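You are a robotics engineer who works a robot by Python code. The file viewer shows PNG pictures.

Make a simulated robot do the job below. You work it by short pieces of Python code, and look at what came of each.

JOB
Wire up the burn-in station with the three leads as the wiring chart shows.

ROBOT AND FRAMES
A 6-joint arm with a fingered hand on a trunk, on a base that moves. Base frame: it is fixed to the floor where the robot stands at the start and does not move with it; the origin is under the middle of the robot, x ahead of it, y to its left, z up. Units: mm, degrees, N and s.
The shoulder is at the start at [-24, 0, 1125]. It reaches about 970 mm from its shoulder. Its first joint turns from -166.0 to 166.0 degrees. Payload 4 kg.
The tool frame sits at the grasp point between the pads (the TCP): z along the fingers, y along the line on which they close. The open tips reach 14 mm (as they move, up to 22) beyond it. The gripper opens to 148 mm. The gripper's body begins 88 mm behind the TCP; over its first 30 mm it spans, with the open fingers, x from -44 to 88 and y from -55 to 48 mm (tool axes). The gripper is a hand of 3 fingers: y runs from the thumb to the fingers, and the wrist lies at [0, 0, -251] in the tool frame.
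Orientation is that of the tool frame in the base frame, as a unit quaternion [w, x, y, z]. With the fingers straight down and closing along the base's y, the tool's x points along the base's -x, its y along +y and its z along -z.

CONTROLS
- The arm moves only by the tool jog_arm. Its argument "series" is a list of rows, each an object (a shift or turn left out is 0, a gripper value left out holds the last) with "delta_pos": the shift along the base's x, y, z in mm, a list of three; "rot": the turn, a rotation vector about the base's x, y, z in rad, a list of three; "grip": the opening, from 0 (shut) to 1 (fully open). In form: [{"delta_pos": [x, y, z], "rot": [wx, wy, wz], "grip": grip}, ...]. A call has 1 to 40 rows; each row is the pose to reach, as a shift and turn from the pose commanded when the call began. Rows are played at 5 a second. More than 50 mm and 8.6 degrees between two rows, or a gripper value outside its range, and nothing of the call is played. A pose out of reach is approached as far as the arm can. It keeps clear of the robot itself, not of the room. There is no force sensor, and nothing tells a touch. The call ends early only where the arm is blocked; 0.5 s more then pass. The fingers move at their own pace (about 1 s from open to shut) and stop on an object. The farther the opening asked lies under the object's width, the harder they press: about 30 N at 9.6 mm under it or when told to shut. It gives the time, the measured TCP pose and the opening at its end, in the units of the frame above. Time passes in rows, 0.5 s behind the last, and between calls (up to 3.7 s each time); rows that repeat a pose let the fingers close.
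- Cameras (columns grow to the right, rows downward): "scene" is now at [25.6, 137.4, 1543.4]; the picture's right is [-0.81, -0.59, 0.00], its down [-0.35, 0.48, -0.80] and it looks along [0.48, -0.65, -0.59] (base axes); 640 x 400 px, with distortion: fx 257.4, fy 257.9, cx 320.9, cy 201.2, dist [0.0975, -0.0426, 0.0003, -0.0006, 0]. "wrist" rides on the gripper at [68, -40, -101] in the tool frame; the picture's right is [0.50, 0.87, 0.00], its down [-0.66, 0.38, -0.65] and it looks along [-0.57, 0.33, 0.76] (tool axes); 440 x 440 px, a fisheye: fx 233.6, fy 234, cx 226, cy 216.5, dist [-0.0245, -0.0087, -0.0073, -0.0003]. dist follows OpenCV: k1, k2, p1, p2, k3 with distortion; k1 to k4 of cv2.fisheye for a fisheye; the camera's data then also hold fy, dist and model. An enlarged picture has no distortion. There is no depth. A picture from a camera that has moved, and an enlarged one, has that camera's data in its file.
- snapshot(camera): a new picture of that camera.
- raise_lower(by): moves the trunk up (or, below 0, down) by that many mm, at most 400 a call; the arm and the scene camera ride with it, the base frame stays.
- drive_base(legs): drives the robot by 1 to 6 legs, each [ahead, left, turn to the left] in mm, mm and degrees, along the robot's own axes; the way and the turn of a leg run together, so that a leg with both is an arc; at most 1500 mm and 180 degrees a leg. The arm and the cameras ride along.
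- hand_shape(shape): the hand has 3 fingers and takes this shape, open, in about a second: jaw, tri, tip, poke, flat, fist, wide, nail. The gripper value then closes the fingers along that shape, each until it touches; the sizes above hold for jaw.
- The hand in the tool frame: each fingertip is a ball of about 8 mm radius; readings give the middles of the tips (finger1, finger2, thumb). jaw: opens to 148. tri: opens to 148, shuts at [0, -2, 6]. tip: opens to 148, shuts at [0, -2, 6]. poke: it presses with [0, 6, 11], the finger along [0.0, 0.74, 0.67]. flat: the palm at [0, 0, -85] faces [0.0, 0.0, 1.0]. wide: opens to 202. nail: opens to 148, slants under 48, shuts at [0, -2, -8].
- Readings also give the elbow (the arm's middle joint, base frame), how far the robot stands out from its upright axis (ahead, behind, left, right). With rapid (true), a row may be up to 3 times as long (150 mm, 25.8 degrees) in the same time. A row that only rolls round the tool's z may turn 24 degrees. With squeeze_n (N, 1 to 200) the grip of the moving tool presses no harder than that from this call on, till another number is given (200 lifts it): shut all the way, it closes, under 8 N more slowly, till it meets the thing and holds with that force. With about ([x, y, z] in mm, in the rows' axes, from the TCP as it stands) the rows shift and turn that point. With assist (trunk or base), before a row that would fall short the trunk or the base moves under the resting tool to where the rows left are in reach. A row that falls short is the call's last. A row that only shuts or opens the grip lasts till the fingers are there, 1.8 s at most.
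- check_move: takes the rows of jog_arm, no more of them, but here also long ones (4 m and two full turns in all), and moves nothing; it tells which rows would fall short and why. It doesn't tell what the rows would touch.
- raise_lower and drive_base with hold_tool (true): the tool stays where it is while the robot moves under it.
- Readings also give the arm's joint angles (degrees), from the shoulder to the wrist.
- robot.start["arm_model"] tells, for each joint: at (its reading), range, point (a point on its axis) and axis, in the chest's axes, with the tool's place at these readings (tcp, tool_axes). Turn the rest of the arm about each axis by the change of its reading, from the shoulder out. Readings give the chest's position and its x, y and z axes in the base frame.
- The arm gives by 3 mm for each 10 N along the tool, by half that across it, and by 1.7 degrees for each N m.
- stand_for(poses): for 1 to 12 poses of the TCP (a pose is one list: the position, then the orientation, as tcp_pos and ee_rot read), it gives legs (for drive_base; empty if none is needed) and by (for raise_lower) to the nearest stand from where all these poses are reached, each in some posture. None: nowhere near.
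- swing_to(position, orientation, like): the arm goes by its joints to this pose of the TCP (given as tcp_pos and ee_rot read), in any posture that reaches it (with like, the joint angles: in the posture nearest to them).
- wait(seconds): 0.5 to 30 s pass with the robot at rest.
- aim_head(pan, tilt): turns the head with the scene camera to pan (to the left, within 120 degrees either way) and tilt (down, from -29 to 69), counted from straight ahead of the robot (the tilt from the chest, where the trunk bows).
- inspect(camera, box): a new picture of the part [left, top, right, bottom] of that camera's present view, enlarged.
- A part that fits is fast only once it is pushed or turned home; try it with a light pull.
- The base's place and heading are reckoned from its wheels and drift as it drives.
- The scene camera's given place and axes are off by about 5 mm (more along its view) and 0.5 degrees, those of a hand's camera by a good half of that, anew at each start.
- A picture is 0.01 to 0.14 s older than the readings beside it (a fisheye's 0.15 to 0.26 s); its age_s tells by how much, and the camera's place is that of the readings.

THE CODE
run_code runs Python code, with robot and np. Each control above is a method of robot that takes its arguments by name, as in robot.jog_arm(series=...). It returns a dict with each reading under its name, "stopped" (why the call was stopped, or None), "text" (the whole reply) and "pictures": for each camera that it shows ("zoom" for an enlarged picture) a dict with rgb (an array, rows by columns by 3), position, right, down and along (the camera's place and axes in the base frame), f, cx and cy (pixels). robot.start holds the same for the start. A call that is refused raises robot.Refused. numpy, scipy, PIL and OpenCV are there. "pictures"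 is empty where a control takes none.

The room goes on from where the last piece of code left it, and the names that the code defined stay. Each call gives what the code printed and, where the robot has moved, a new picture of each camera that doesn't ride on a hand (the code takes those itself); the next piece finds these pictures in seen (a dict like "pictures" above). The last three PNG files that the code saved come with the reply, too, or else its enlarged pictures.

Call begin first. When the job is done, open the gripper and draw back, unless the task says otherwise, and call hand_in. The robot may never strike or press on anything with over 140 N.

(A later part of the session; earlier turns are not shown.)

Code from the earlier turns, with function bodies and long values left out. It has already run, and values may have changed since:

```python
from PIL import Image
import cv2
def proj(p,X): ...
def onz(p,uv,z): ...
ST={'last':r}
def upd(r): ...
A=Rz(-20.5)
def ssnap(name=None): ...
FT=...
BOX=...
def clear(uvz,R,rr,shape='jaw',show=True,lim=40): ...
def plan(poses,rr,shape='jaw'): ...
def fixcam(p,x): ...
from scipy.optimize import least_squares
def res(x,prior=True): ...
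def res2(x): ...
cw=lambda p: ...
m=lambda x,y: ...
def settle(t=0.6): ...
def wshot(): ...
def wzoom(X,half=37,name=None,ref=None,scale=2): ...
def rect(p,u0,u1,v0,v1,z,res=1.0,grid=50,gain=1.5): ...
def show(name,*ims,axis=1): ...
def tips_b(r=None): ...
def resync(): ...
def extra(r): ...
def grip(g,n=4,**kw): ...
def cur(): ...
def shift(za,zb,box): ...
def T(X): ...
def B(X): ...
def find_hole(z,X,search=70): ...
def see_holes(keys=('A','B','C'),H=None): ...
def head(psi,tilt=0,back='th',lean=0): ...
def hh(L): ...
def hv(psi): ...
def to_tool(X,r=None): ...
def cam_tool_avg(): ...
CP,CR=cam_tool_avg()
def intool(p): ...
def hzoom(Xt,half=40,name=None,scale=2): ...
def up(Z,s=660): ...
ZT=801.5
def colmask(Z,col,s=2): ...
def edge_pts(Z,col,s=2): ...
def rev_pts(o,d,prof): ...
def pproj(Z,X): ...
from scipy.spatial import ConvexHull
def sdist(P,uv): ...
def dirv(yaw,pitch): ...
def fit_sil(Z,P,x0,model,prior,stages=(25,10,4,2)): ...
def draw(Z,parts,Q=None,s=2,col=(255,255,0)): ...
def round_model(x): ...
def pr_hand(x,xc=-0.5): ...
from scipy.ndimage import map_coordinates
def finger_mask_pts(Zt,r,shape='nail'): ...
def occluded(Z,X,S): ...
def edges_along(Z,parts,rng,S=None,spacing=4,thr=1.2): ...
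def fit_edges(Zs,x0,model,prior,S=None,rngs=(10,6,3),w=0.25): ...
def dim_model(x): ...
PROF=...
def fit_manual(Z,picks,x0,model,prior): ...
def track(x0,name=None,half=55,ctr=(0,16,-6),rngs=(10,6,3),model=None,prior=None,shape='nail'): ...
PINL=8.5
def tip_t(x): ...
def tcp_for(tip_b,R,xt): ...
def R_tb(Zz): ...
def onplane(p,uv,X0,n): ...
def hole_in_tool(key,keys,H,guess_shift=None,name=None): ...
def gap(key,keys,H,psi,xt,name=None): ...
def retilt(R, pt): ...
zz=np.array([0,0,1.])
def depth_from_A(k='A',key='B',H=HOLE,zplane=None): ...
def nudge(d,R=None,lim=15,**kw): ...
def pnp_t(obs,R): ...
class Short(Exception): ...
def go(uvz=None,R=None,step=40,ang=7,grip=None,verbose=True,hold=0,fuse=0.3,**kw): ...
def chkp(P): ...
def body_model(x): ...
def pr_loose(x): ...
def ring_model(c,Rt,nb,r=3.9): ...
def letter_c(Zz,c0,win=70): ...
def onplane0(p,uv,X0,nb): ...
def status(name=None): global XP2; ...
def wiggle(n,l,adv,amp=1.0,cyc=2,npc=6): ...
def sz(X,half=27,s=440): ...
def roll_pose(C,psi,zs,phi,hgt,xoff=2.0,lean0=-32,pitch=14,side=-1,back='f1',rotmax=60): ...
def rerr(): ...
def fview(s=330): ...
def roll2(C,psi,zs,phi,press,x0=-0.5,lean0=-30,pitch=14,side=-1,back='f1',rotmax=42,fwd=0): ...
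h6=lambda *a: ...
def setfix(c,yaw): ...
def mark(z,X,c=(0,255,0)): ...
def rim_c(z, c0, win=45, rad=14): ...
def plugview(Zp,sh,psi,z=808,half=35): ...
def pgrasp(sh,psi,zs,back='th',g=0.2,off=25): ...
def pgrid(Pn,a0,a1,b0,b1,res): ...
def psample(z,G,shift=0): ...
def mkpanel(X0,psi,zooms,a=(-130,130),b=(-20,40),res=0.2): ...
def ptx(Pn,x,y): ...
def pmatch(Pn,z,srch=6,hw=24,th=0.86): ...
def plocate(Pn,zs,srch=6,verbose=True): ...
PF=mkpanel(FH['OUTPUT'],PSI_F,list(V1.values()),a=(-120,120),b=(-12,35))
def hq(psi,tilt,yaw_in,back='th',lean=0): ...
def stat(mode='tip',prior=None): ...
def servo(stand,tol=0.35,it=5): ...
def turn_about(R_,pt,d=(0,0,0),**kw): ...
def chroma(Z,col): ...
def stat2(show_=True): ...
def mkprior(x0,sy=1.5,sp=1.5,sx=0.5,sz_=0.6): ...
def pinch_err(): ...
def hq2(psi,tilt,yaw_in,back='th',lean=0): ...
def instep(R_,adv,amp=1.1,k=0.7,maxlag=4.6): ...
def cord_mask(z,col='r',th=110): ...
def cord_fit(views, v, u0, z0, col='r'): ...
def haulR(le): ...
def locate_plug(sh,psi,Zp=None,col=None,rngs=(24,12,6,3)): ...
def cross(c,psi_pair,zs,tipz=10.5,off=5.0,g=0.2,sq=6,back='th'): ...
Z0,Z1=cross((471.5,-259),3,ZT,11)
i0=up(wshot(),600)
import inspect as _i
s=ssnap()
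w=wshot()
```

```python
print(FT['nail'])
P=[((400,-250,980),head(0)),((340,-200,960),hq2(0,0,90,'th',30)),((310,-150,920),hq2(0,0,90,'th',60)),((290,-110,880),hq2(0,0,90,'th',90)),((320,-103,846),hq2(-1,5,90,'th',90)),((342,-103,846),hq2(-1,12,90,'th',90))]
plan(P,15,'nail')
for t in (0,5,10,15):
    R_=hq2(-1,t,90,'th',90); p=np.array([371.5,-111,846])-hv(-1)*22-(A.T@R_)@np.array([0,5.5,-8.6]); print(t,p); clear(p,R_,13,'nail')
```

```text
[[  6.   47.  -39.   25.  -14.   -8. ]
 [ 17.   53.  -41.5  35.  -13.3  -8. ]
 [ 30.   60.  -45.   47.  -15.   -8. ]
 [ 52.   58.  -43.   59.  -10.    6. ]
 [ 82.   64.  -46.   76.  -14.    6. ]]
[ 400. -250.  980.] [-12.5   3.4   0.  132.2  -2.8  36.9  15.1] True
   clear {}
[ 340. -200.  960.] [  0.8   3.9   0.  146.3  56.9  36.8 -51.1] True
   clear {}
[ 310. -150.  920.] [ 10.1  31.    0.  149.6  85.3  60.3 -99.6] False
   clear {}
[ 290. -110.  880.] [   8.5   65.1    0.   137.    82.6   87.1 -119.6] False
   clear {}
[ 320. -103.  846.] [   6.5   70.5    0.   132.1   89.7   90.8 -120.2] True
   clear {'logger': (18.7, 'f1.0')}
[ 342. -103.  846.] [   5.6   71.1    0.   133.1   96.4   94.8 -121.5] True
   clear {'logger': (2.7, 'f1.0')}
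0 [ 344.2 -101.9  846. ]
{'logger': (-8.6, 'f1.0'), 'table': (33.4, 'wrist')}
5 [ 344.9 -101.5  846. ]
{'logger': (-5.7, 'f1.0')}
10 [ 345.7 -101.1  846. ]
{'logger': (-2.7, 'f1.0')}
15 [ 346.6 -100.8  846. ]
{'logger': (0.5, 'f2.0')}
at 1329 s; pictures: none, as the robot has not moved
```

```python
go((470,-270,1000),head(0),grip=0.2)
r=upd(robot.hand_shape(shape='nail')); resync()
r=upd(robot.drive_base(legs=[[-80,0,0]])); resync(); print(r['stopped'],cur(),r['robot x, y, heading'] if 'robot x, y, heading' in r else r.keys())
grip(0.2,5)
P=[((340,-200,960),hq2(0,0,90,'th',30)),((310,-150,920),hq2(0,0,90,'th',60)),((290,-110,880),hq2(0,0,90,'th',90)),((300,-103,846),hq2(-1,0,90,'th',90))]
plan(P,20,'nail')
```

```text
t 1331.2 tcp [ 468.7 -269.3  999.1] err [-1.3  0.7 -0.9] [ 0.1 -0.1 -0.4] w 30.9 j [-8, 9, 119, -1, 44, 9]
None [ 387.1 -270.2  999.8] [-113.0, -309.8, -19.6]
w 30.2 [[20.1, 10.9, -7.7], [-19.9, 10.8, -8.3], [0.0, -22.2, -8.2]] tcp [ 387.3 -270.2  999.6]
[ 340. -200.  960.] [  0.5  11.9   0.  132.1  50.9  40.2 -42.9] True
   clear {}
[ 310. -150.  920.] [  7.5  32.1   0.  136.2  81.1  61.5 -85.5] True
   clear {}
[ 290. -110.  880.] [   6.3   61.1    0.   126.1   84.4   89.4 -105. ] True
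   clear {}
[ 300. -103.  846.] [   5.    66.5    0.   121.2   86.7   89.8 -105.4] True
   clear {'logger': (33.6, 'f1.0')}
at 1337 s; pictures: scene
```

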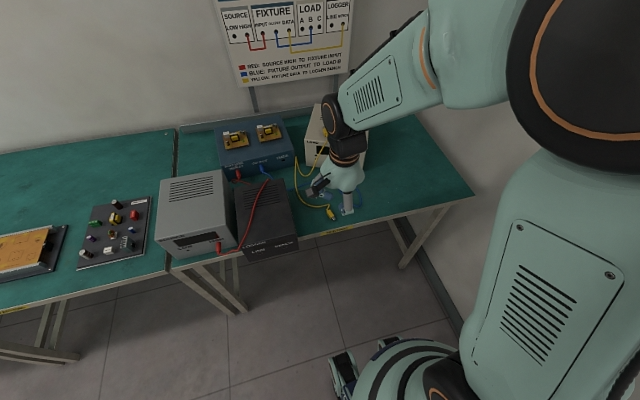

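```python
for a,R_ in P[:3]: go(a,R_,step=30,ang=7)
go((285,-103,846),hq2(-1,0,90,'th',90),step=20,hold=1)
w=wshot(); Image.fromarray(mark(w,[(371.5,-111,846),(371.5,-41,846)])).resize((880,880),Image.LANCZOS).save('k1.png')
z=wzoom((371.5,-111,846),45,None,w); Image.fromarray(mark(z,[(371.5,-111,846)])).resize((880,880),Image.LANCZOS).save('k2.png')
```

```text
t 1338.3 tcp [ 340.7 -200.4  959.1] err [ 0.7 -0.4 -0.9] [-0.1 -0.2  0. ] w 30.3 j [1, 12, 132, 51, 40, -43]
t 1339.7 tcp [ 313.7 -150.8  919.3] err [ 3.7 -0.8 -0.7] [ 0.   0.2 -0.3] w 30.3 j [8, 32, 136, 81, 62, -85]
t 1341.7 tcp [ 291.  -109.4  880. ] err [1.  0.6 0. ] [-0.1  0.3  0.1] w 30.3 j [6, 61, 126, 84, 89, -104]
t 1342.5 tcp [ 287.  -102.8  846.6] err [2.  0.2 0.6] [-0.  -0.2  0.2] w 30.3 j [5, 67, 123, 86, 90, -108]
at 1343 s; pictures: scene, k1.png, k2.png
```

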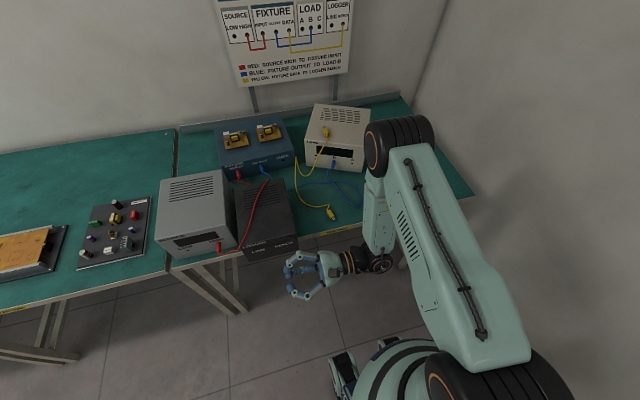

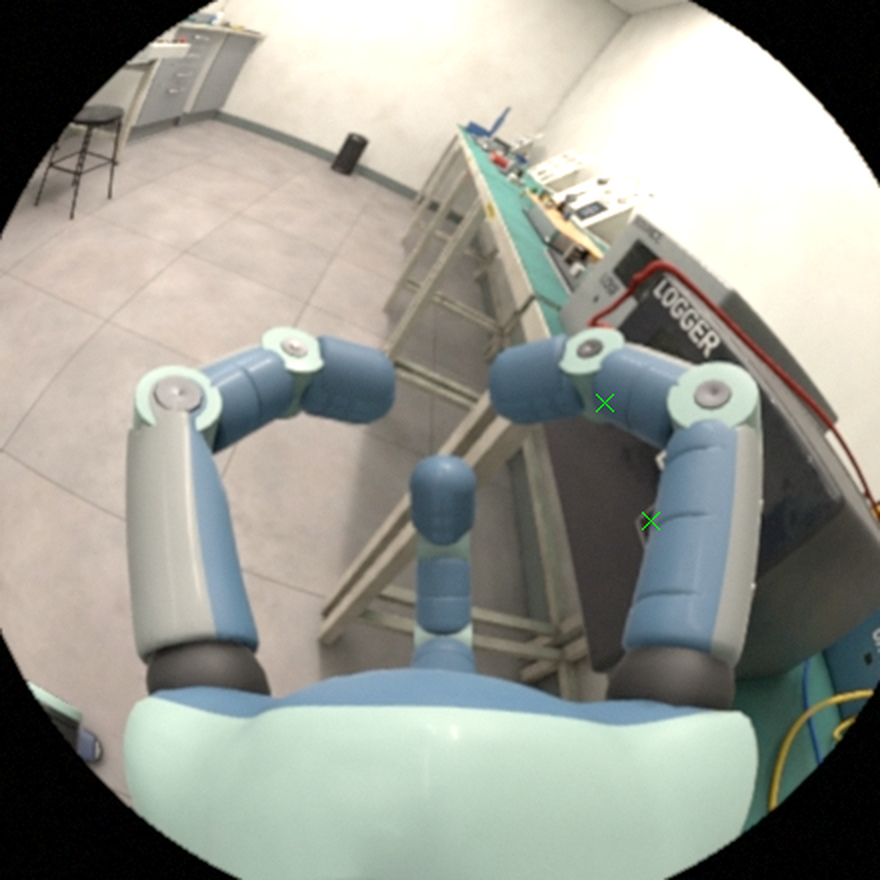

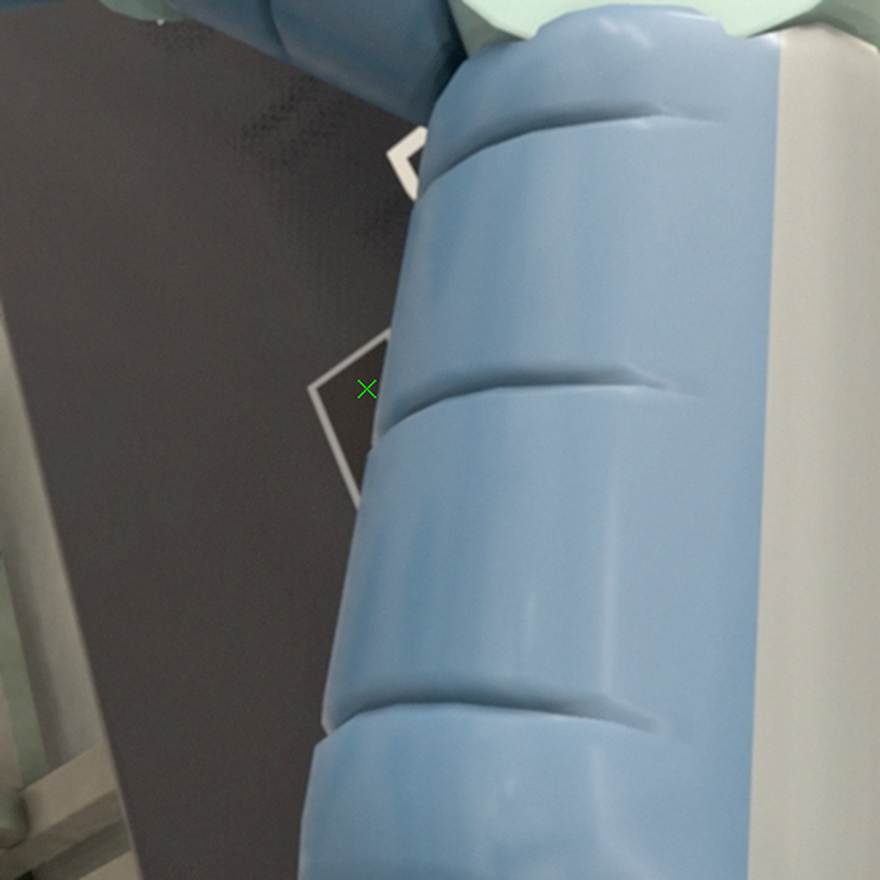

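```python
H0=np.array([371.5,-111,846]); VZ=[]; VW=[]
for a,R_ in [((318,-103,846),hq2(-1,0,90,'th',90)),((315,-60,815),hq2(-1,0,90,'th',90)),((315,-140,830),hq2(-1,0,90,'th',90))]:
    clear(a,R_,22,'nail'); go(a,R_,step=15,hold=1); w=wshot(); z=wzoom(H0,45,None,w); VZ.append(z); VW.append(w)
show('k1.png',*[up(mark(z,[H0])) if False else mark(z,[H0]) for z in VZ])
show('k2.png',*[mark(w,[H0]) for w in VW])
```

```text
{'logger': (15.1, 'f1.0')}
t 1344.1 tcp [ 317.9 -103.9  846. ] err [-0.1 -0.9  0. ] [-0.1 -0.1  0. ] w 30.3 j [5, 66, 119, 87, 90, -103]
{'logger': (12.2, 'palm')}
t 1345.9 tcp [314.  -57.1 816.3] err [-1.   2.9  1.3] [ 0.  -0.1 -0.1] w 30.3 j [-2, 71, 115, 94, 91, -104]
{'logger': (26.8, 'f2.1')}
t 1348.1 tcp [ 313.3 -139.7  830.4] err [-1.7  0.3  0.4] [-0.2 -0.3 -0.2] w 30.3 j [10, 69, 116, 81, 89, -103]
at 1349 s; pictures: scene, k1.png, k2.png
```

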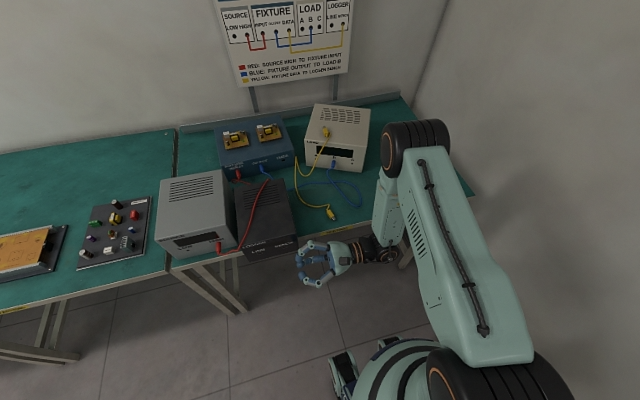

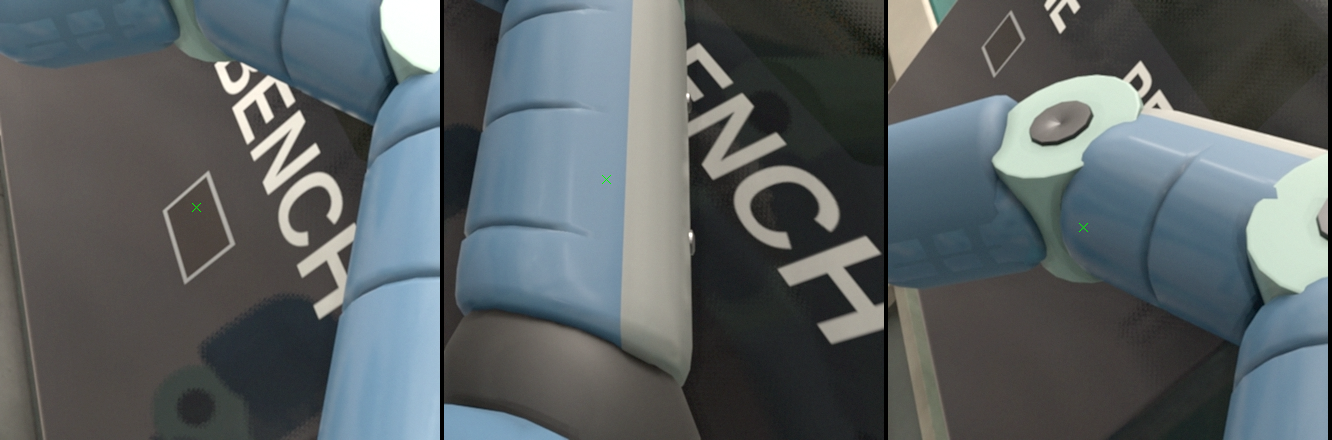

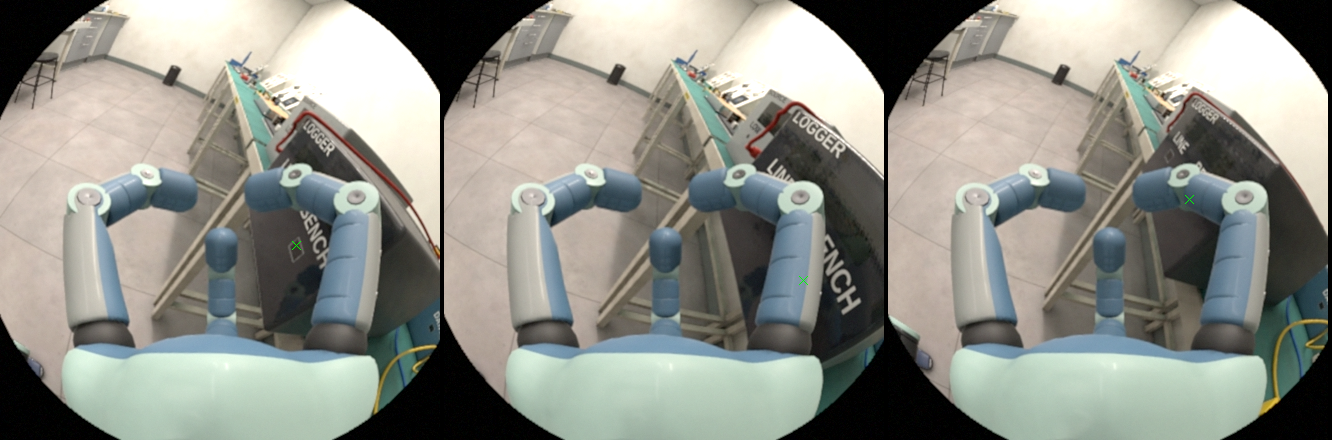

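```python
H0=np.array([371.5,-115,845]); VZ=VZ[:1]; VW=VW[:1]
for a,R_ in [((318,-85,846),hq2(-1,0,90,'th',90)),((305,-100,875),hq2(-1,0,90,'th',90)),((320,-112,826),hq2(-1,0,90,'th',90)),((330,-107,846),hq2(-1,10,90,'th',90))]:
    clear(a,R_,22,'nail'); go(a,R_,step=15,hold=1); w=wshot(); z=wzoom(H0,45,None,w); VZ.append(z); VW.append(w)
show('k1.png',*[mark(z,[H0]) for z in VZ[1:3]]); show('k2.png',*[mark(z,[H0]) for z in VZ[3:]])
```

```text
{'logger': (15.4, 'f1.0')}
t 1349.8 tcp [319.1 -84.2 845.5] err [ 1.1  0.8 -0.5] [0.  0.3 0.1] w 30.3 j [2, 66, 118, 90, 90, -102]
{'logger': (28.1, 'f2.0')}
t 1351.7 tcp [ 304.6 -100.8  874.6] err [-0.4 -0.8 -0.4] [-0.   0.2 -0.2] w 30.3 j [5, 62, 124, 87, 90, -103]
{'logger': (15.2, 'f2.1')}
t 1353.6 tcp [ 320.1 -111.8  826.9] err [0.1 0.2 0.9] [ 0.  -0.2  0. ] w 30.3 j [6, 69, 116, 85, 90, -102]
{'logger': (11.7, 'f2.1')}
t 1354.9 tcp [ 329.1 -106.4  845.6] err [-0.9  0.6 -0.4] [-0.1 -0.1 -0.1] w 30.3 j [5, 67, 123, 96, 93, -108]
at 1356 s; pictures: scene, k1.png, k2.png
```

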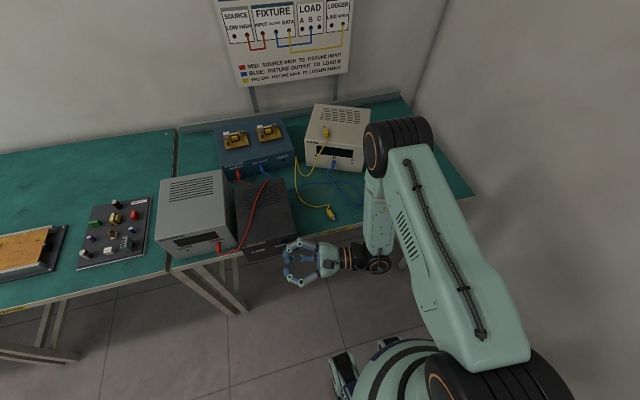

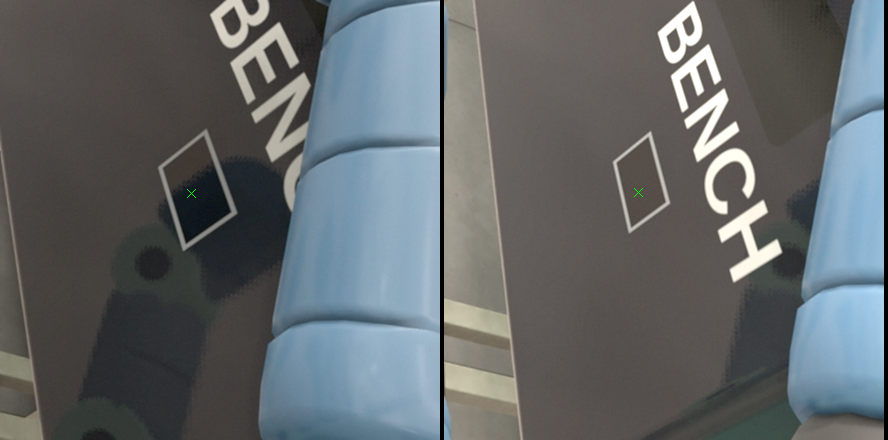

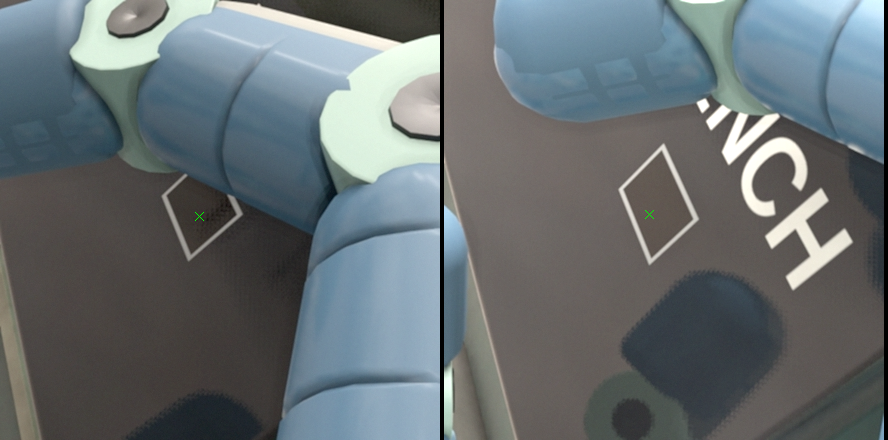

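```python
def rim_pts(X0,psi,w_,h_):
    l_=hv(psi+90); return np.array([X0+a*w_/2*l_+b*h_/2*zz for a,b in ((1,1),(1,-1),(-1,-1),(-1,1))])
def ridge_obs(z,C,rng=8,S=None):
    g=cv2.GaussianBlur(z['rgb'].astype(np.float32).mean(2),(0,0),0.8); uv=proj(z,B(C)); out=[]
    for k in range(4):
        a,b=uv[k],uv[(k+1)%4]; t=(b-a)/np.linalg.norm(b-a); nr=np.array([t[1],-t[0]]); ds=np.arange(-rng,rng+.01,.25)
        for s in np.linspace(0.15,0.85,12):
            p=a+(b-a)*s; q=p+ds[:,None]*nr; pr=map_coordinates(g,[q[:,1],q[:,0]],order=1); m=pr.argmax()
            if 10<m<len(ds)-11 or (rng<6 and 4<m<len(ds)-5):
                lo=max(pr[:m].min(),pr[m:].min())
                if pr[m]-lo>15:
                    wt=np.clip(pr-(lo+pr[m])/2,0,None); out.append([*(p+(ds@wt/wt.sum())*nr),k])
    return np.array(out)
def ridge_res(z,C,E):
    uv=proj(z,B(C)); k=E[:,2].astype(int); a,b=uv[k],uv[(k+1)%4]; t=(b-a)/np.linalg.norm(b-a,axis=1,keepdims=True); d=E[:,:2]-a
    return d[:,0]*t[:,1]-d[:,1]*t[:,0]
VS=[VZ[i] for i in (0,1,2,4)]
CO=[[(208,174),(164,212),(186,282),(234,244)],[(206,131),(160,168),(184,248),(236,212)],[(206,132),(169,162),(186,232),(225,203)],[(219,146),(176,189),(206,262),(253,218)]]
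f=lambda x:np.concatenate([(proj(z,B(rim_pts(x[:3],x[3],x[4],x[5])))-np.array(c)).ravel() for z,c in zip(VS,CO)])
so=least_squares(f,[371.5,-115,845,-1,14,10]); x=so.x; print(x,np.abs(so.fun).mean())
Es=[ridge_obs(z,rim_pts(x[:3],*x[3:]),10) for z in VS]; print([len(e) for e in Es])
def f2(y):
    return np.r_[np.concatenate([ridge_res(z,rim_pts(y[:3]+y[6+3*i:9+3*i],*y[3:6]),E) for i,(z,E) in enumerate(zip(VS,Es))])/0.7,y[6:]/0.3]
so=least_squares(f2,np.r_[x,np.zeros(12)],loss='soft_l1'); print(so.x[:6].round(2).tolist(),so.x[6:].round(2).tolist(),np.abs(so.fun).mean()); print(np.sqrt(np.diag(np.linalg.inv(so.jac.T@so.jac)))[:6].round(2).tolist())
XR=so.x[:6]
```

```text
[ 371.9 -113.9  845.7    0.5   13.6   10.1] 3.253886805433798
[47, 48, 48, 47]
[372.31, -113.31, 845.33, 0.06, 13.7, 9.92] [-0.18, 0.04, -0.87, 0.11, -0.73, -0.1, -0.27, 0.42, 0.12, 0.44, -0.01, 0.67] 0.24191985318830803
[1.93, 1.77, 1.66, 0.33, 0.28, 0.2]
at 1356 s; pictures: none, as the robot has not moved
```

```python
XB=XR[:3]+np.array([-0.27,0.42,0.12]); PSI_L=-0.3
PL=mkpanel(XB,PSI_L,[VZ[2]],a=(-32,32),b=(-14,28))
im=PL['tex'].copy()
for p_ in PL['pts']: cv2.circle(im,tuple(int(t) for t in p_),3,(0,255,0),1)
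Image.fromarray(im).resize((im.shape[1]*3,im.shape[0]*3)).save('k1.png'); print(len(PL['pts']))
BOX['logger'].update(c=[472.3,-76],yaw=-0.3)
go((290,-110,880),hq2(0,0,90,'th',90),step=20)
for a,R_ in P[1::-1]: go(a,R_,step=30,ang=7)
go((400,-220,1000),head(0),step=30)
r=upd(robot.drive_base(legs=[[0,370,0]],hold_tool=True)); resync(); print(r['stopped'],cur(),r['robot x, y, heading'],T(r['robot x, y, heading'][:2]+[0]),r['joint angles'])
```

```text
10
t 1356.5 tcp [ 291.6 -110.1  878.7] err [ 1.6 -0.1 -1.3] [ 0.1  0.2 -0.1] w 30.3 j [6, 61, 126, 84, 90, -105]
t 1357.9 tcp [ 309.9 -150.5  919.3] err [-0.1 -0.5 -0.7] [-0.  -0.  -0.1] w 30.3 j [8, 32, 136, 81, 62, -86]
t 1359.2 tcp [ 339.8 -199.6  961.3] err [-0.2  0.4  1.3] [0.2 0.2 0. ] w 30.3 j [1, 12, 132, 50, 41, -42]
t 1360.7 tcp [ 401.3 -218.4  999.4] err [ 1.3  1.6 -0.6] [-0.2  0.1  0.1] w 30.3 j [-14, 12, 115, -3, 46, 17]
None [ 404.2 -213.4  999.8] [23.8, 42.8, -19.7] [ 8.2 51.1  0. ] [33.8, 21.0, 0.0, 101.5, 5.5, 51.2, -36.5]
at 1369 s; pictures: scene, k1.png
```

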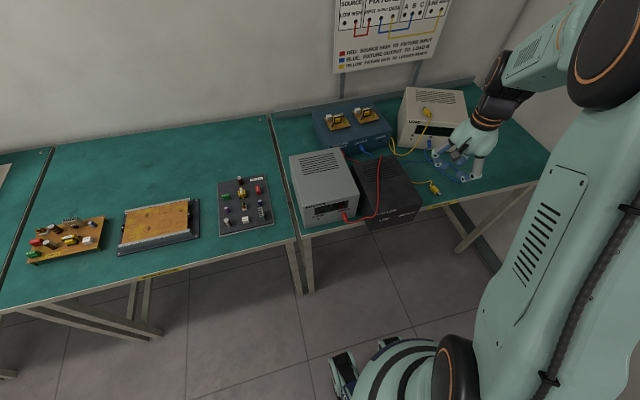

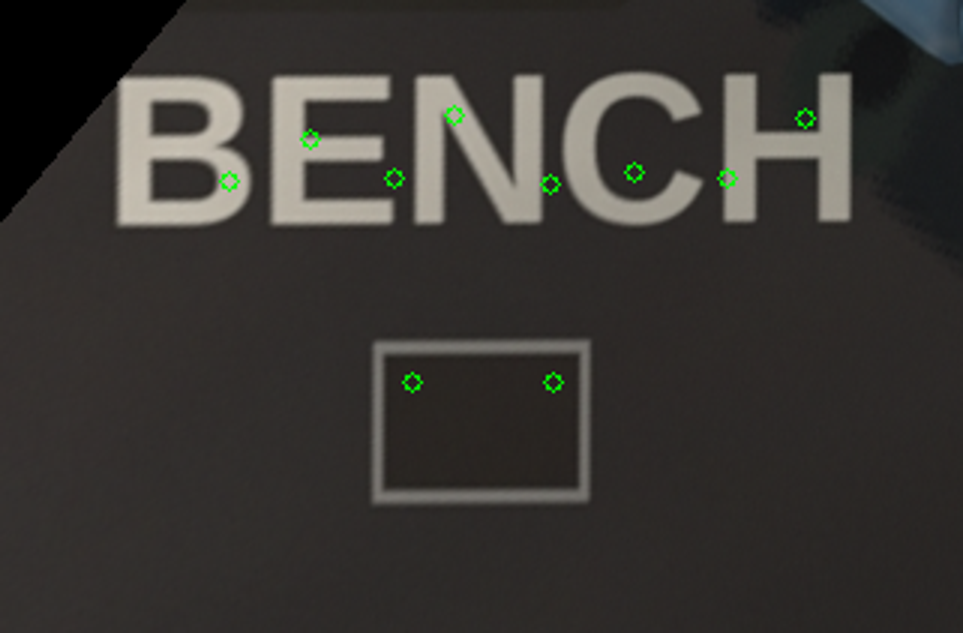

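```python
P=[((470,-270,960),head(98)),((478,-272,900),head(196)),((478,-272,830),head(196))]
plan(P,22,'nail')
go(*P[0],step=30,ang=8); go(*P[1],step=30,ang=8,hold=1)
w=wshot(); Y1=np.array([453,-279,809.]); z=wzoom(Y1-16*hv(196),45,None,w)
show('k1.png',up(mark(w,[Y1])) if False else mark(w,[Y1]),mark(z,[Y1]))
```

```text
[ 470. -270.  960.] [  34.7   35.6    0.    82.8    5.3   55.4 -135. ] True
   clear {}
[ 478. -272.  900.] [  34.    41.7    0.    82.2    5.6   49.8 -232.9] False
   clear {}
[ 478. -272.  830.] [  33.5   48.6    0.    81.9    6.2   43.2 -233.2] False
   clear {'table': (27.2, 'f1.2')}
t 1371.7 tcp [ 469.8 -271.5  960.2] err [-0.2 -1.5  0.2] [-0.2  0.3 -0. ] w 30.3 j [35, 36, 82, 5, 56, -135]
SHORT/STOPPED None [ 472.1 -270.6  935.3]
  !! out of reach, approached as far as the arm can: row 6 (row 6: joint 6 at its end (1 is at the shoulder); short by 4.0 mm and 7.0 degrees)
Traceback (most recent call last):
  File "code217", line 3, in <module>
    go(*P[0],step=30,ang=8); go(*P[1],step=30,ang=8,hold=1)
                             ~~^^^^^^^^^^^^^^^^^^^^^^^^^^^^
  File "code60", line 15, in go
    resync(); print('SHORT/STOPPED',r['stopped'],T(pm)); extra(r); raise Short()
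                                                                   ^^^^^^^^^^^^^
Short
at 1373 s; pictures: scene
```

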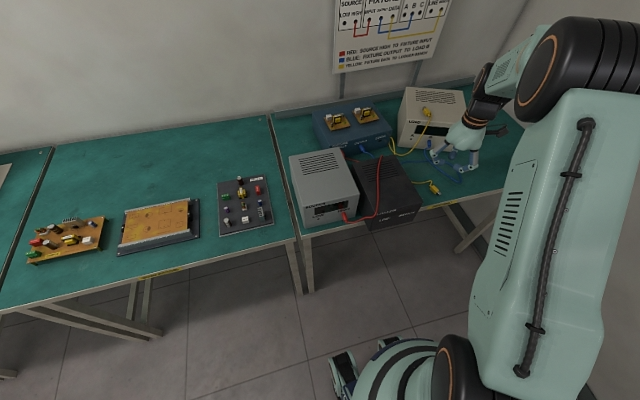

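```python
go((470,-275,900),head(106),step=30,ang=8,hold=1)
w=wshot(); Y1=np.array([453,-279,809.]); z=wzoom(Y1-25*hv(196),45,None,w)
show('k1.png',mark(w,[Y1]),mark(z,[Y1]))
Image.fromarray(rect(z,425,535,-330,-220,808,0.125,10)).save('k2.png')
```

```text
t 1374.6 tcp [ 472.9 -274.8  900.8] err [2.9 0.2 0.8] [ 0.2  0.2 -0.1] w 30.3 j [35, 41, 83, 6, 50, -144]
at 1375 s; pictures: scene, k1.png, k2.png
```

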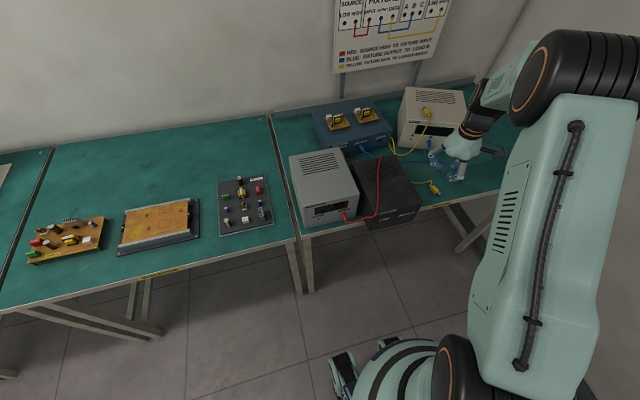

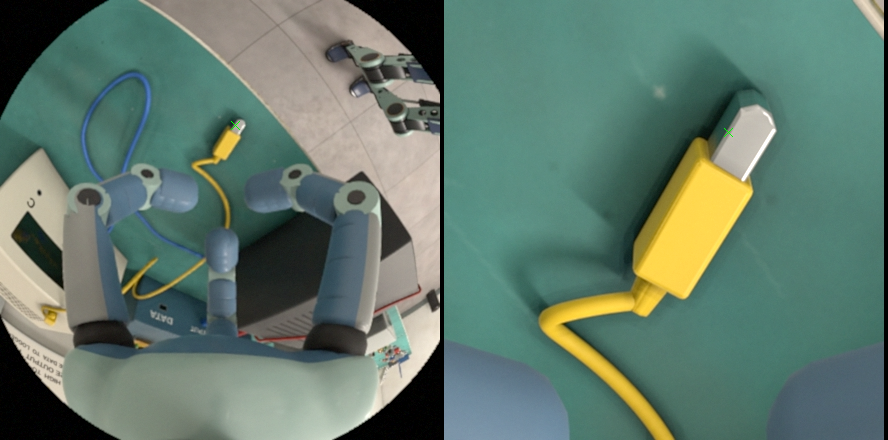

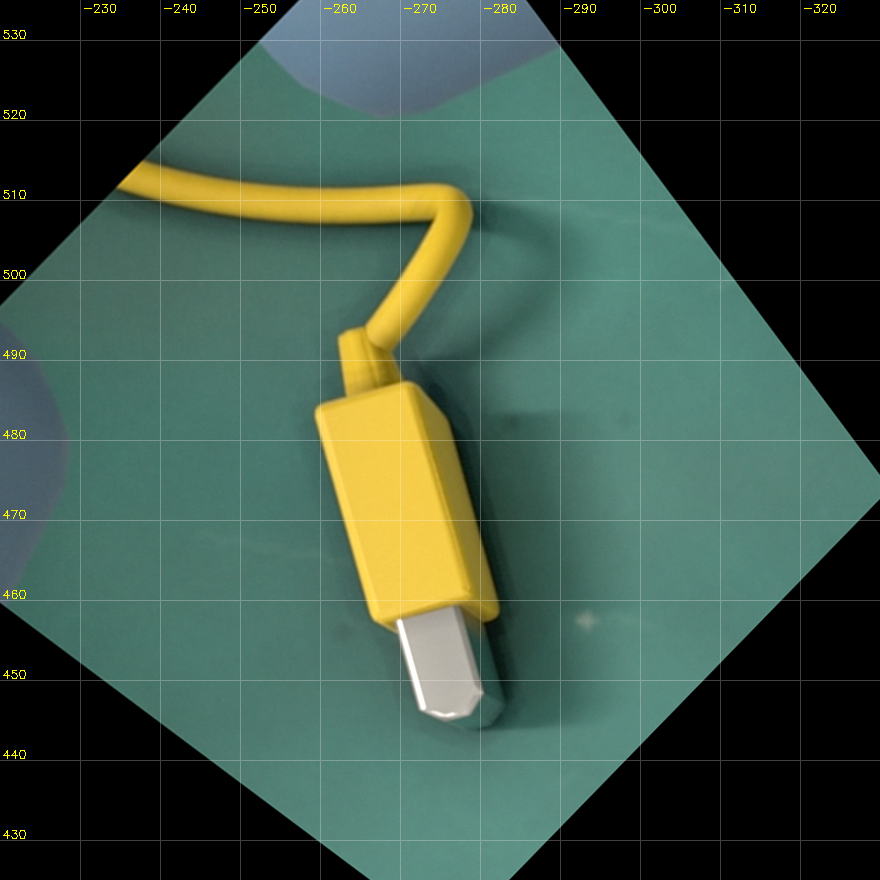

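```python
Image.fromarray(s['rgb'][180:400,340:560]).resize((880,880),Image.LANCZOS).save('k1.png')
for uv in [(425,262),(447,305),(405,245),(411,280)]: print(uv,T(onz(s,uv,0)))
DIM=dict(L=26.5,W=15.3,H=13.3,ml=13.,mw=12.5,mh=8.,ch=2.0,cl=2.0,rr=1.0)
def frame(x):
    d=dirv(x[3],x[4]); e1=np.cross(d,[0,0,1.]); e1/=np.linalg.norm(e1); e2=np.cross(e1,d); a=np.radians(x[5])
    return d,e2*np.cos(a)+e1*np.sin(a),e1*np.cos(a)-e2*np.sin(a)   # axis, wide direction, thin direction
SG=np.array([(1,1),(1,-1),(-1,-1),(-1,1)])
def box_model(x,D=None):
    D=D or DIM; o=np.array(x[:3]); d,ew,eh=frame(x)
    def ring(s_,w_,h_): return o+d*s_+np.outer(SG[:,0],ew)*w_/2+np.outer(SG[:,1],eh)*h_/2
    c=0.6*D['rr']*2
    body=np.vstack([ring(0,D['W']-c,D['H']-c),ring(-D['L'],D['W']-c,D['H']-c)]+[ring(s_,a,b) for s_ in (-c/2,-D['L']+c/2) for a,b in ((D['W'],D['H']-c),(D['W']-c,D['H']))])
    met=np.vstack([ring(0,D['mw'],D['mh']),ring(D['ml']-D['cl'],D['mw'],D['mh']),ring(D['ml'],D['mw']-2*D['ch'],D['mh']-2*D['ch'])])
    return [body,met]
Zt=intool(z); Rt=R_tb(z); cam=T(z['position']); sh=np.array([458.5,-275,809.1]); dT=Rt@hv(196)
x0=np.r_[Rt@(sh-cam)+CP,np.degrees(np.arctan2(dT[1],dT[0])),0,0]
x,Es,dd,sd=fit_edges([Zt],x0,box_model,lambda x:[x[4]/0.3,(x[2]-x0[2])/1.,x[5]/0.5],None,rngs=(16,8,4,3))
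print(x,np.median(np.abs(dd)),Rt.T@(x[:3]-CP)+cam); Image.fromarray(draw(Zt,box_model(x),Es[0][:,:2],col=(255,0,255))).save('k2.png'); ZY1=z; xY1=x
```

```text
(425, 262) [ 560.2 -896.6    0. ]
(447, 305) [ 310.9 -892.9    0. ]
(405, 245) [ 691.6 -829.6    0. ]
(411, 280) [ 480.3 -766.     0. ]
[13.9  3.1 92.7  0.6  0.  -0.9] 0.41903265784401356 [ 457.6 -275.   808.5]
at 1375 s; pictures: k1.png, k2.png
```

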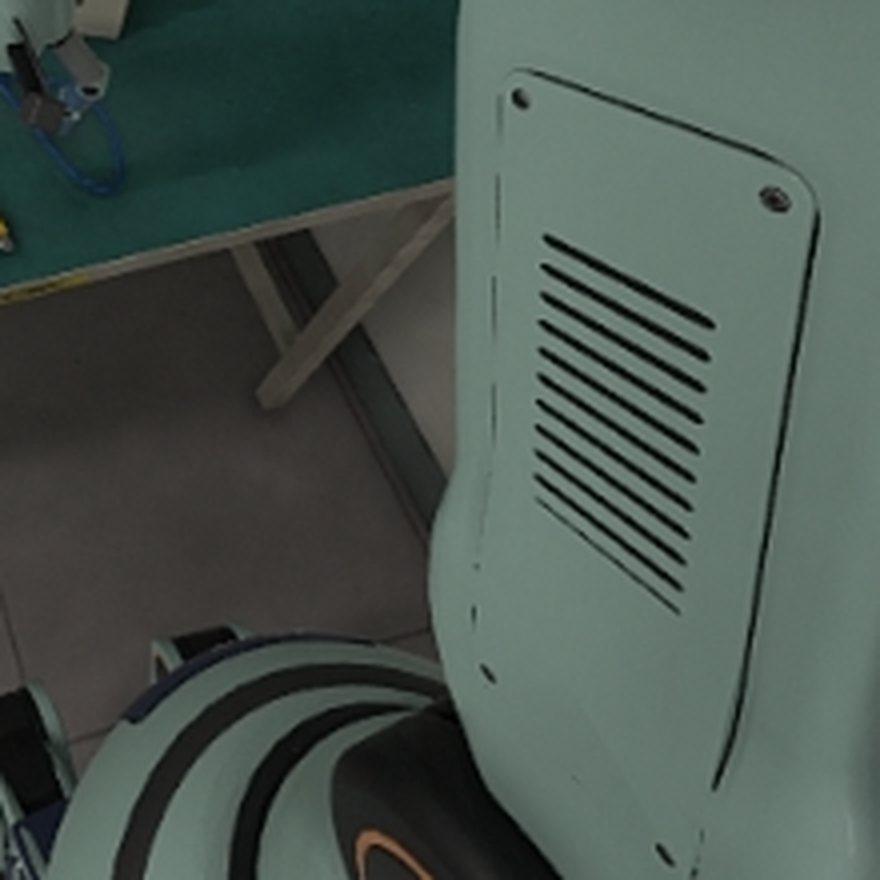

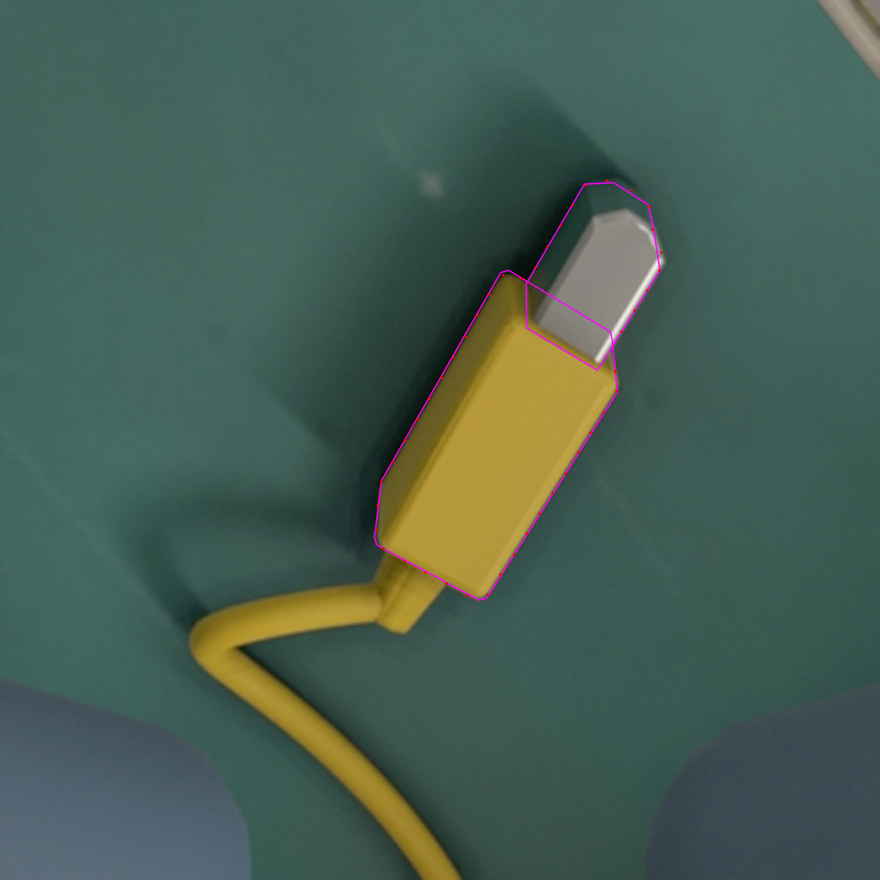

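```python
d_=Rt.T@dirv(*x[3:5]); print('heading',np.degrees(np.arctan2(d_[1],d_[0]))%360)
go((470,-275,990),head(100),step=30)
r=upd(robot.drive_base(legs=[[0,-280,0]],hold_tool=True)); resync(); print(r['stopped'],cur(),T(r['robot x, y, heading'][:2]+[0]),r['joint angles'],r['robot x, y, heading'])
r=upd(robot.drive_base(legs=[[70,-260,0]],hold_tool=True)); resync(); print(r['stopped'],cur(),T(r['robot x, y, heading'][:2]+[0]),r['joint angles'],r['robot x, y, heading']); print(r['text'])
r=upd(robot.aim_head(pan=25,tilt=55)); resync()
P=[((482,-270,900),head(196)),((482,-270,803),head(196))]
plan(P,22,'nail')
```

```text
heading 195.54773723034984
t 1376.6 tcp [ 468.8 -275.3  990.2] err [-1.2 -0.3  0.2] [-0.2 -0.3  0.2] w 30.3 j [35, 34, 81, 5, 59, -137]
None [ 467.4 -281.5  991.1] [   8.4 -231.4    0. ] [6.1, 18.8, 0.0, 104.9, 0.9, 48.4, -106.2] [-74.9, -221.9, -20.2]
None [ 468.6 -283.3  992.5] [  81.2 -494.6    0. ] [-28.1, 16.9, 0.0, 109.4, -5.4, 46.9, -68.0] [-98.9, -493.9, -20.0]
clock: 1388.8
tcp_pos: [338.0, -431.6, 992.5]
ee_rot: [0.001, 0.092, 0.996, -0.002]
width: 30.3
shape: nail
fingertips: [[20.1, 10.9, -7.7], [-19.9, 10.8, -8.3], [0.0, -22.2, -8.2]]
joint angles: [-28.1, 16.9, 0.0, 109.4, -5.4, 46.9, -68.0]
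elbow: [63.6, -479.0, 1450.3]
trunk travel left (down, up): [-273.0, 44.0]
robot x, y, heading: [-98.9, -493.9, -20.0]
stands out: [453.0, 279.0, 348.0, 260.0]
chest position: [-149.5, -475.2, 1128.1]
chest axes: [[0.9301, -0.3419, -0.1342], [0.3451, 0.9386, 0.0006], [0.1258, -0.0469, 0.9909]]
head pan, tilt: [-15.0, 55.1]
[ 482. -270.  900.] [ -27.8   28.5    0.   108.4   -6.    36.4 -163.3] True
   clear {}
[ 482. -270.  803.] [ -27.    40.4    0.   107.5   -8.1   25.5 -161.5] True
   clear {'table': (0.2, 'f1.2')}
at 1390 s; pictures: scene
```

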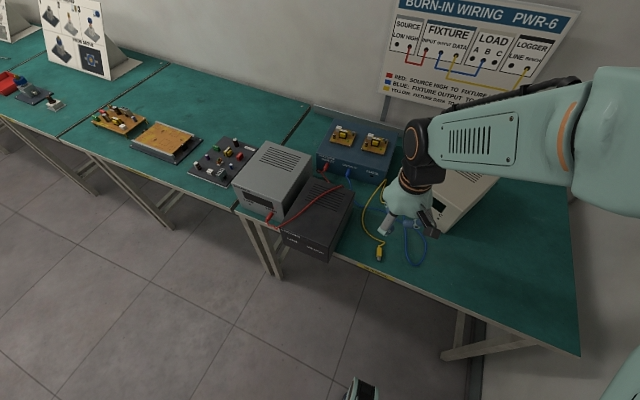

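```python
def locate_box(sh,psi,Zp=None,rngs=(24,12,6,3),roll=0):
    if Zp is None: w=wshot(); Zp=wzoom(sh-12*hv(psi),48,None,w)
    Rt=R_tb(Zp); cam=T(Zp['position']); dT=Rt@hv(psi); x0=np.r_[Rt@(sh-cam)+CP,np.degrees(np.arctan2(dT[1],dT[0])),np.degrees(np.arcsin(dT[2])),roll]
    Zt=intool(Zp); Sf=finger_mask_pts(Zt,ST['last'],'nail'); pr=lambda x:[(x[4]-x0[4])/0.3,(x[2]-x0[2])/1.5,(x[5]-roll)/0.5]
    # coarse shift from the yellow blob
    m=(chroma(Zt,'y')['rgb'][...,0]>170).astype(np.uint8); m=cv2.morphologyEx(m,cv2.MORPH_OPEN,np.ones((41,41),np.uint8))
    best=(-1,None)
    for a in np.arange(-10,10.1,1):
        for b in np.arange(-10,10.1,1):
            x=x0+[a,b,0,0,0,0]; uv=pproj(Zt,box_model(x)[0]); mm=np.zeros_like(m); cv2.fillConvexPoly(mm,np.round(uv[ConvexHull(uv).vertices]).astype(np.int32),1)
            sc=(mm&m).sum()/max((mm|m).sum(),1)
            if sc>best[0]: best=(sc,x)
    x,Es,dd,sd=fit_edges([Zt],best[1],box_model,pr,Sf,rngs=(12,6,3))
    s_=Rt.T@(x[:3]-CP)+cam; d=Rt.T@dirv(*x[3:5]); ps=float(np.degrees(np.arctan2(d[1],d[0]))); print('plug',s_,ps,'med',np.median(np.abs(dd)).round(2),x,'iou',round(best[0],2))
    return s_,ps,x,draw(Zt,box_model(x),Es[0][:,:2],col=(255,0,255))
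go((482,-270,900),head(195.5),step=25,ang=8,hold=1)
go((484,-272,850),head(195.5),step=15,hold=1)
sh,ps,x,im=locate_box(np.array([456,-279,809.1]),195.5); Image.fromarray(im).save('k1.png')
```

```text
t 1393.0 tcp [ 480.9 -270.2  898.5] err [-1.1 -0.2 -1.5] [-0.1  0.1 -0.1] w 30.3 j [-28, 28, 109, -6, 36, -162]
t 1394.2 tcp [ 482.8 -271.1  850.7] err [-1.2  0.9  0.7] [ 0.   0.  -0.3] w 30.3 j [-27, 34, 109, -7, 30, -162]
plug [ 458.7 -278.8  805.1] -164.09679406621817 med 0.32 [ 1.5 25.1 43.6 89.3 -0.  -0.6] iou 0.71
at 1395 s; pictures: scene, k1.png
```

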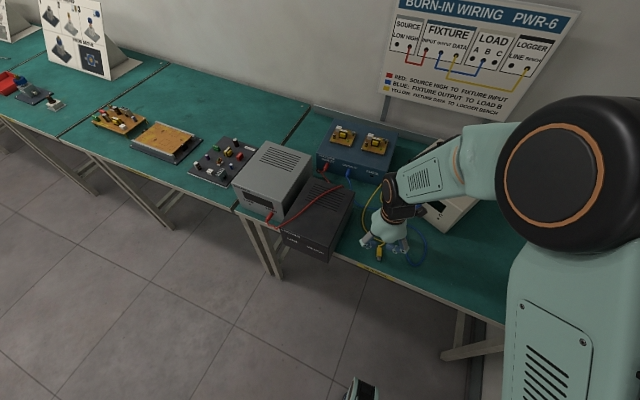

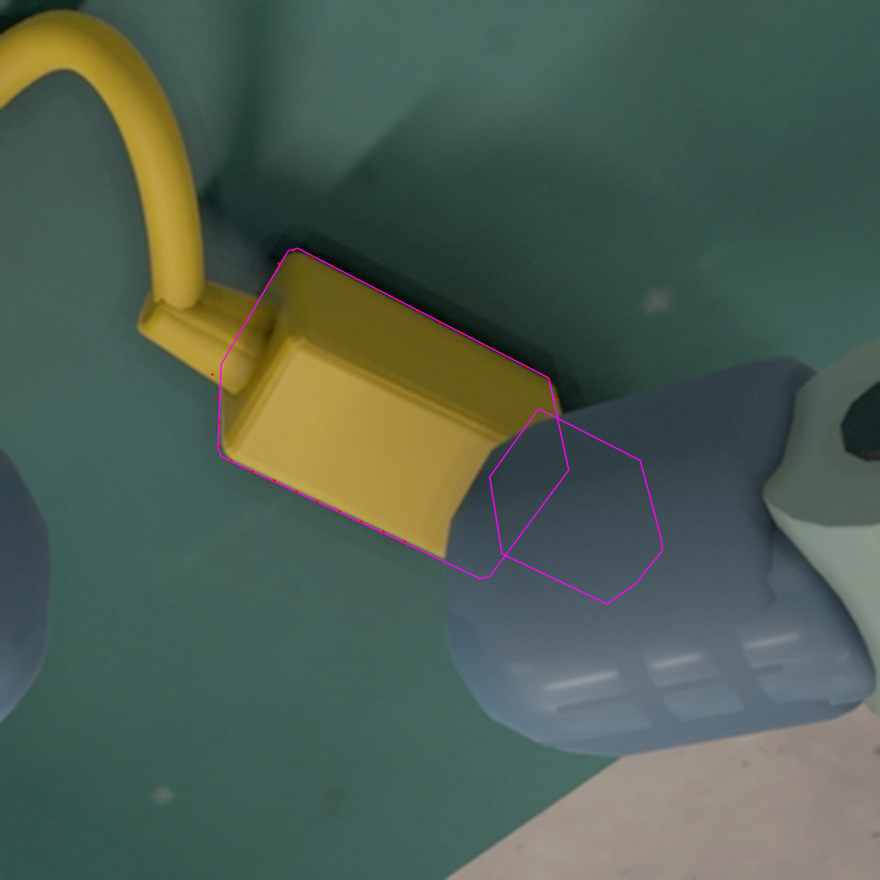

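```python
VV=[]
for a in [(484,-272,850),(497,-268,850),(484,-272,828)]:
    go(a,head(195.5),step=10,hold=1,verbose=False); w=wshot(); VV.append(wzoom(np.array([458.7,-277,809.1])-12*hv(196),48,None,w))
def bmodel_b(y,off=np.zeros(3)):
    D=dict(DIM); D.update(L=y[4],W=y[5],H=y[6],ml=y[7],mw=y[8],mh=y[9])
    return box_model(np.r_[y[:3]+off,y[3],0,0],D)
def fit_multi(VV,y0):
    y=np.array(y0,float); nV=len(VV); y=np.r_[y,np.zeros(3*nV)]
    Sf=finger_mask_pts(None,ST['last'],'nail')
    def parts(y,i):
        Rt=R_tb(VV[i]); cam=T(VV[i]['position']); return [(p-cam)@Rt.T+CP for p in bmodel_b(y,y[10+3*i:13+3*i])]
    Zs=[intool(z) for z in VV]
    for rng in (20,10,5,3):
        Es=[edges_along(Zs[i],parts(y,i),rng,Sf) for i in range(nV)]
        def f(y):
            d=np.concatenate([sdist(E[E[:,2]==k,:2],pproj(Zs[i],parts(y,i)[k])) for i,E in enumerate(Es) for k in range(2)])
            return np.r_[np.sign(d)*np.sqrt(np.log1p((d/max(rng/4,.8))**2))*0.5,y[10:]/0.4,(y[4:10]-np.array(y0[4:10]))/0.6,(y[2]-801.5-y[5]/2)/0.7]
        y=least_squares(f,y).x
    return y,[draw(Zs[i],parts(y,i),Es[i][:,:2],s=1,col=(255,0,255)) for i in range(nV)]
y,ims=fit_multi(VV,[458.7,-277,809.1,196,26.5,15.3,13.3,13,12.5,8]); print(y.round(2).tolist()); show('k1.png',*ims)
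```

```text
[460.29, -280.53, 808.8, 196.34, 26.18, 14.95, 12.78, 13.07, 12.37, 7.76, 0.39, -0.27, -0.05, 0.02, -0.08, -0.05, -0.41, 0.35, 0.04]
at 1399 s; pictures: scene, k1.png
```

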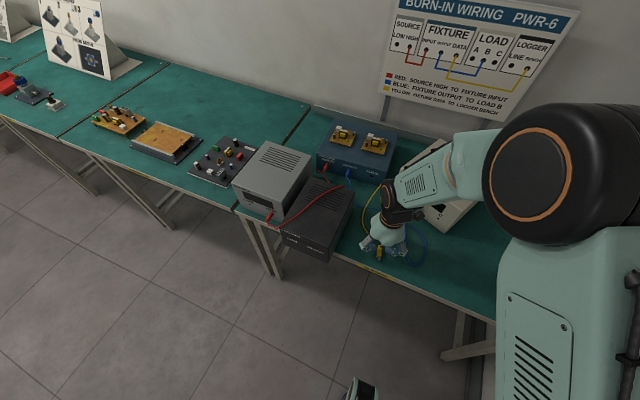

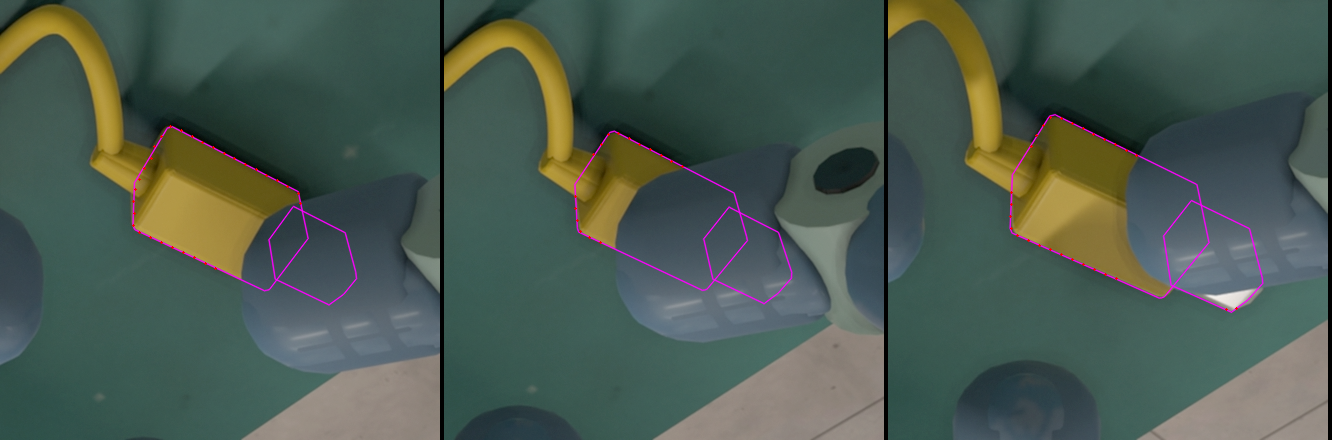

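```python
DIM.update(L=26.2,W=15.0,H=12.85,ml=13.,mw=12.4,mh=7.8)
sh=np.array([460.0,-280.2,809]); r=pgrasp(sh,196.3,ZT+4.5,'th',off=26.0)
settle(); Zp=hzoom([0,8,-6],60); s_,ps,x,im=locate_box(sh,196.3,Zp); Image.fromarray(im).save('k1.png'); print(ST['last']['fingertips'])
```

```text
t 1399.5 tcp [ 484.  -273.5  830.1] err [-1.  -0.6 -0.9] [ 0.4  0.2 -0.2] w 30.3 j [-27, 37, 108, -6, 28, -164]
t 1401.3 tcp [ 486.5 -273.1  814.8] err [ 1.5 -0.1  0.8] [ 0.   0.  -0.1] w 30.3 j [-27, 39, 108, -8, 27, -162]
xy err [ 1.5 -0.1]
t 1403.1 tcp [ 484.4 -273.6  803.5] err [ 0.4 -0.7  0.5] [ 0.   0.  -0.1] w 30.3 j [-27, 40, 108, -8, 26, -162]
plug [ 460.4 -280.5  808.4] -163.2955525825494 med 0.28 [ 0.6 25.  -5.1 89.5  0.1 -0.2] iou 0.8
[[20.1, 10.9, -7.7], [-19.9, 10.8, -8.3], [0.0, -22.2, -8.2]]
at 1404 s; pictures: scene, k1.png
```

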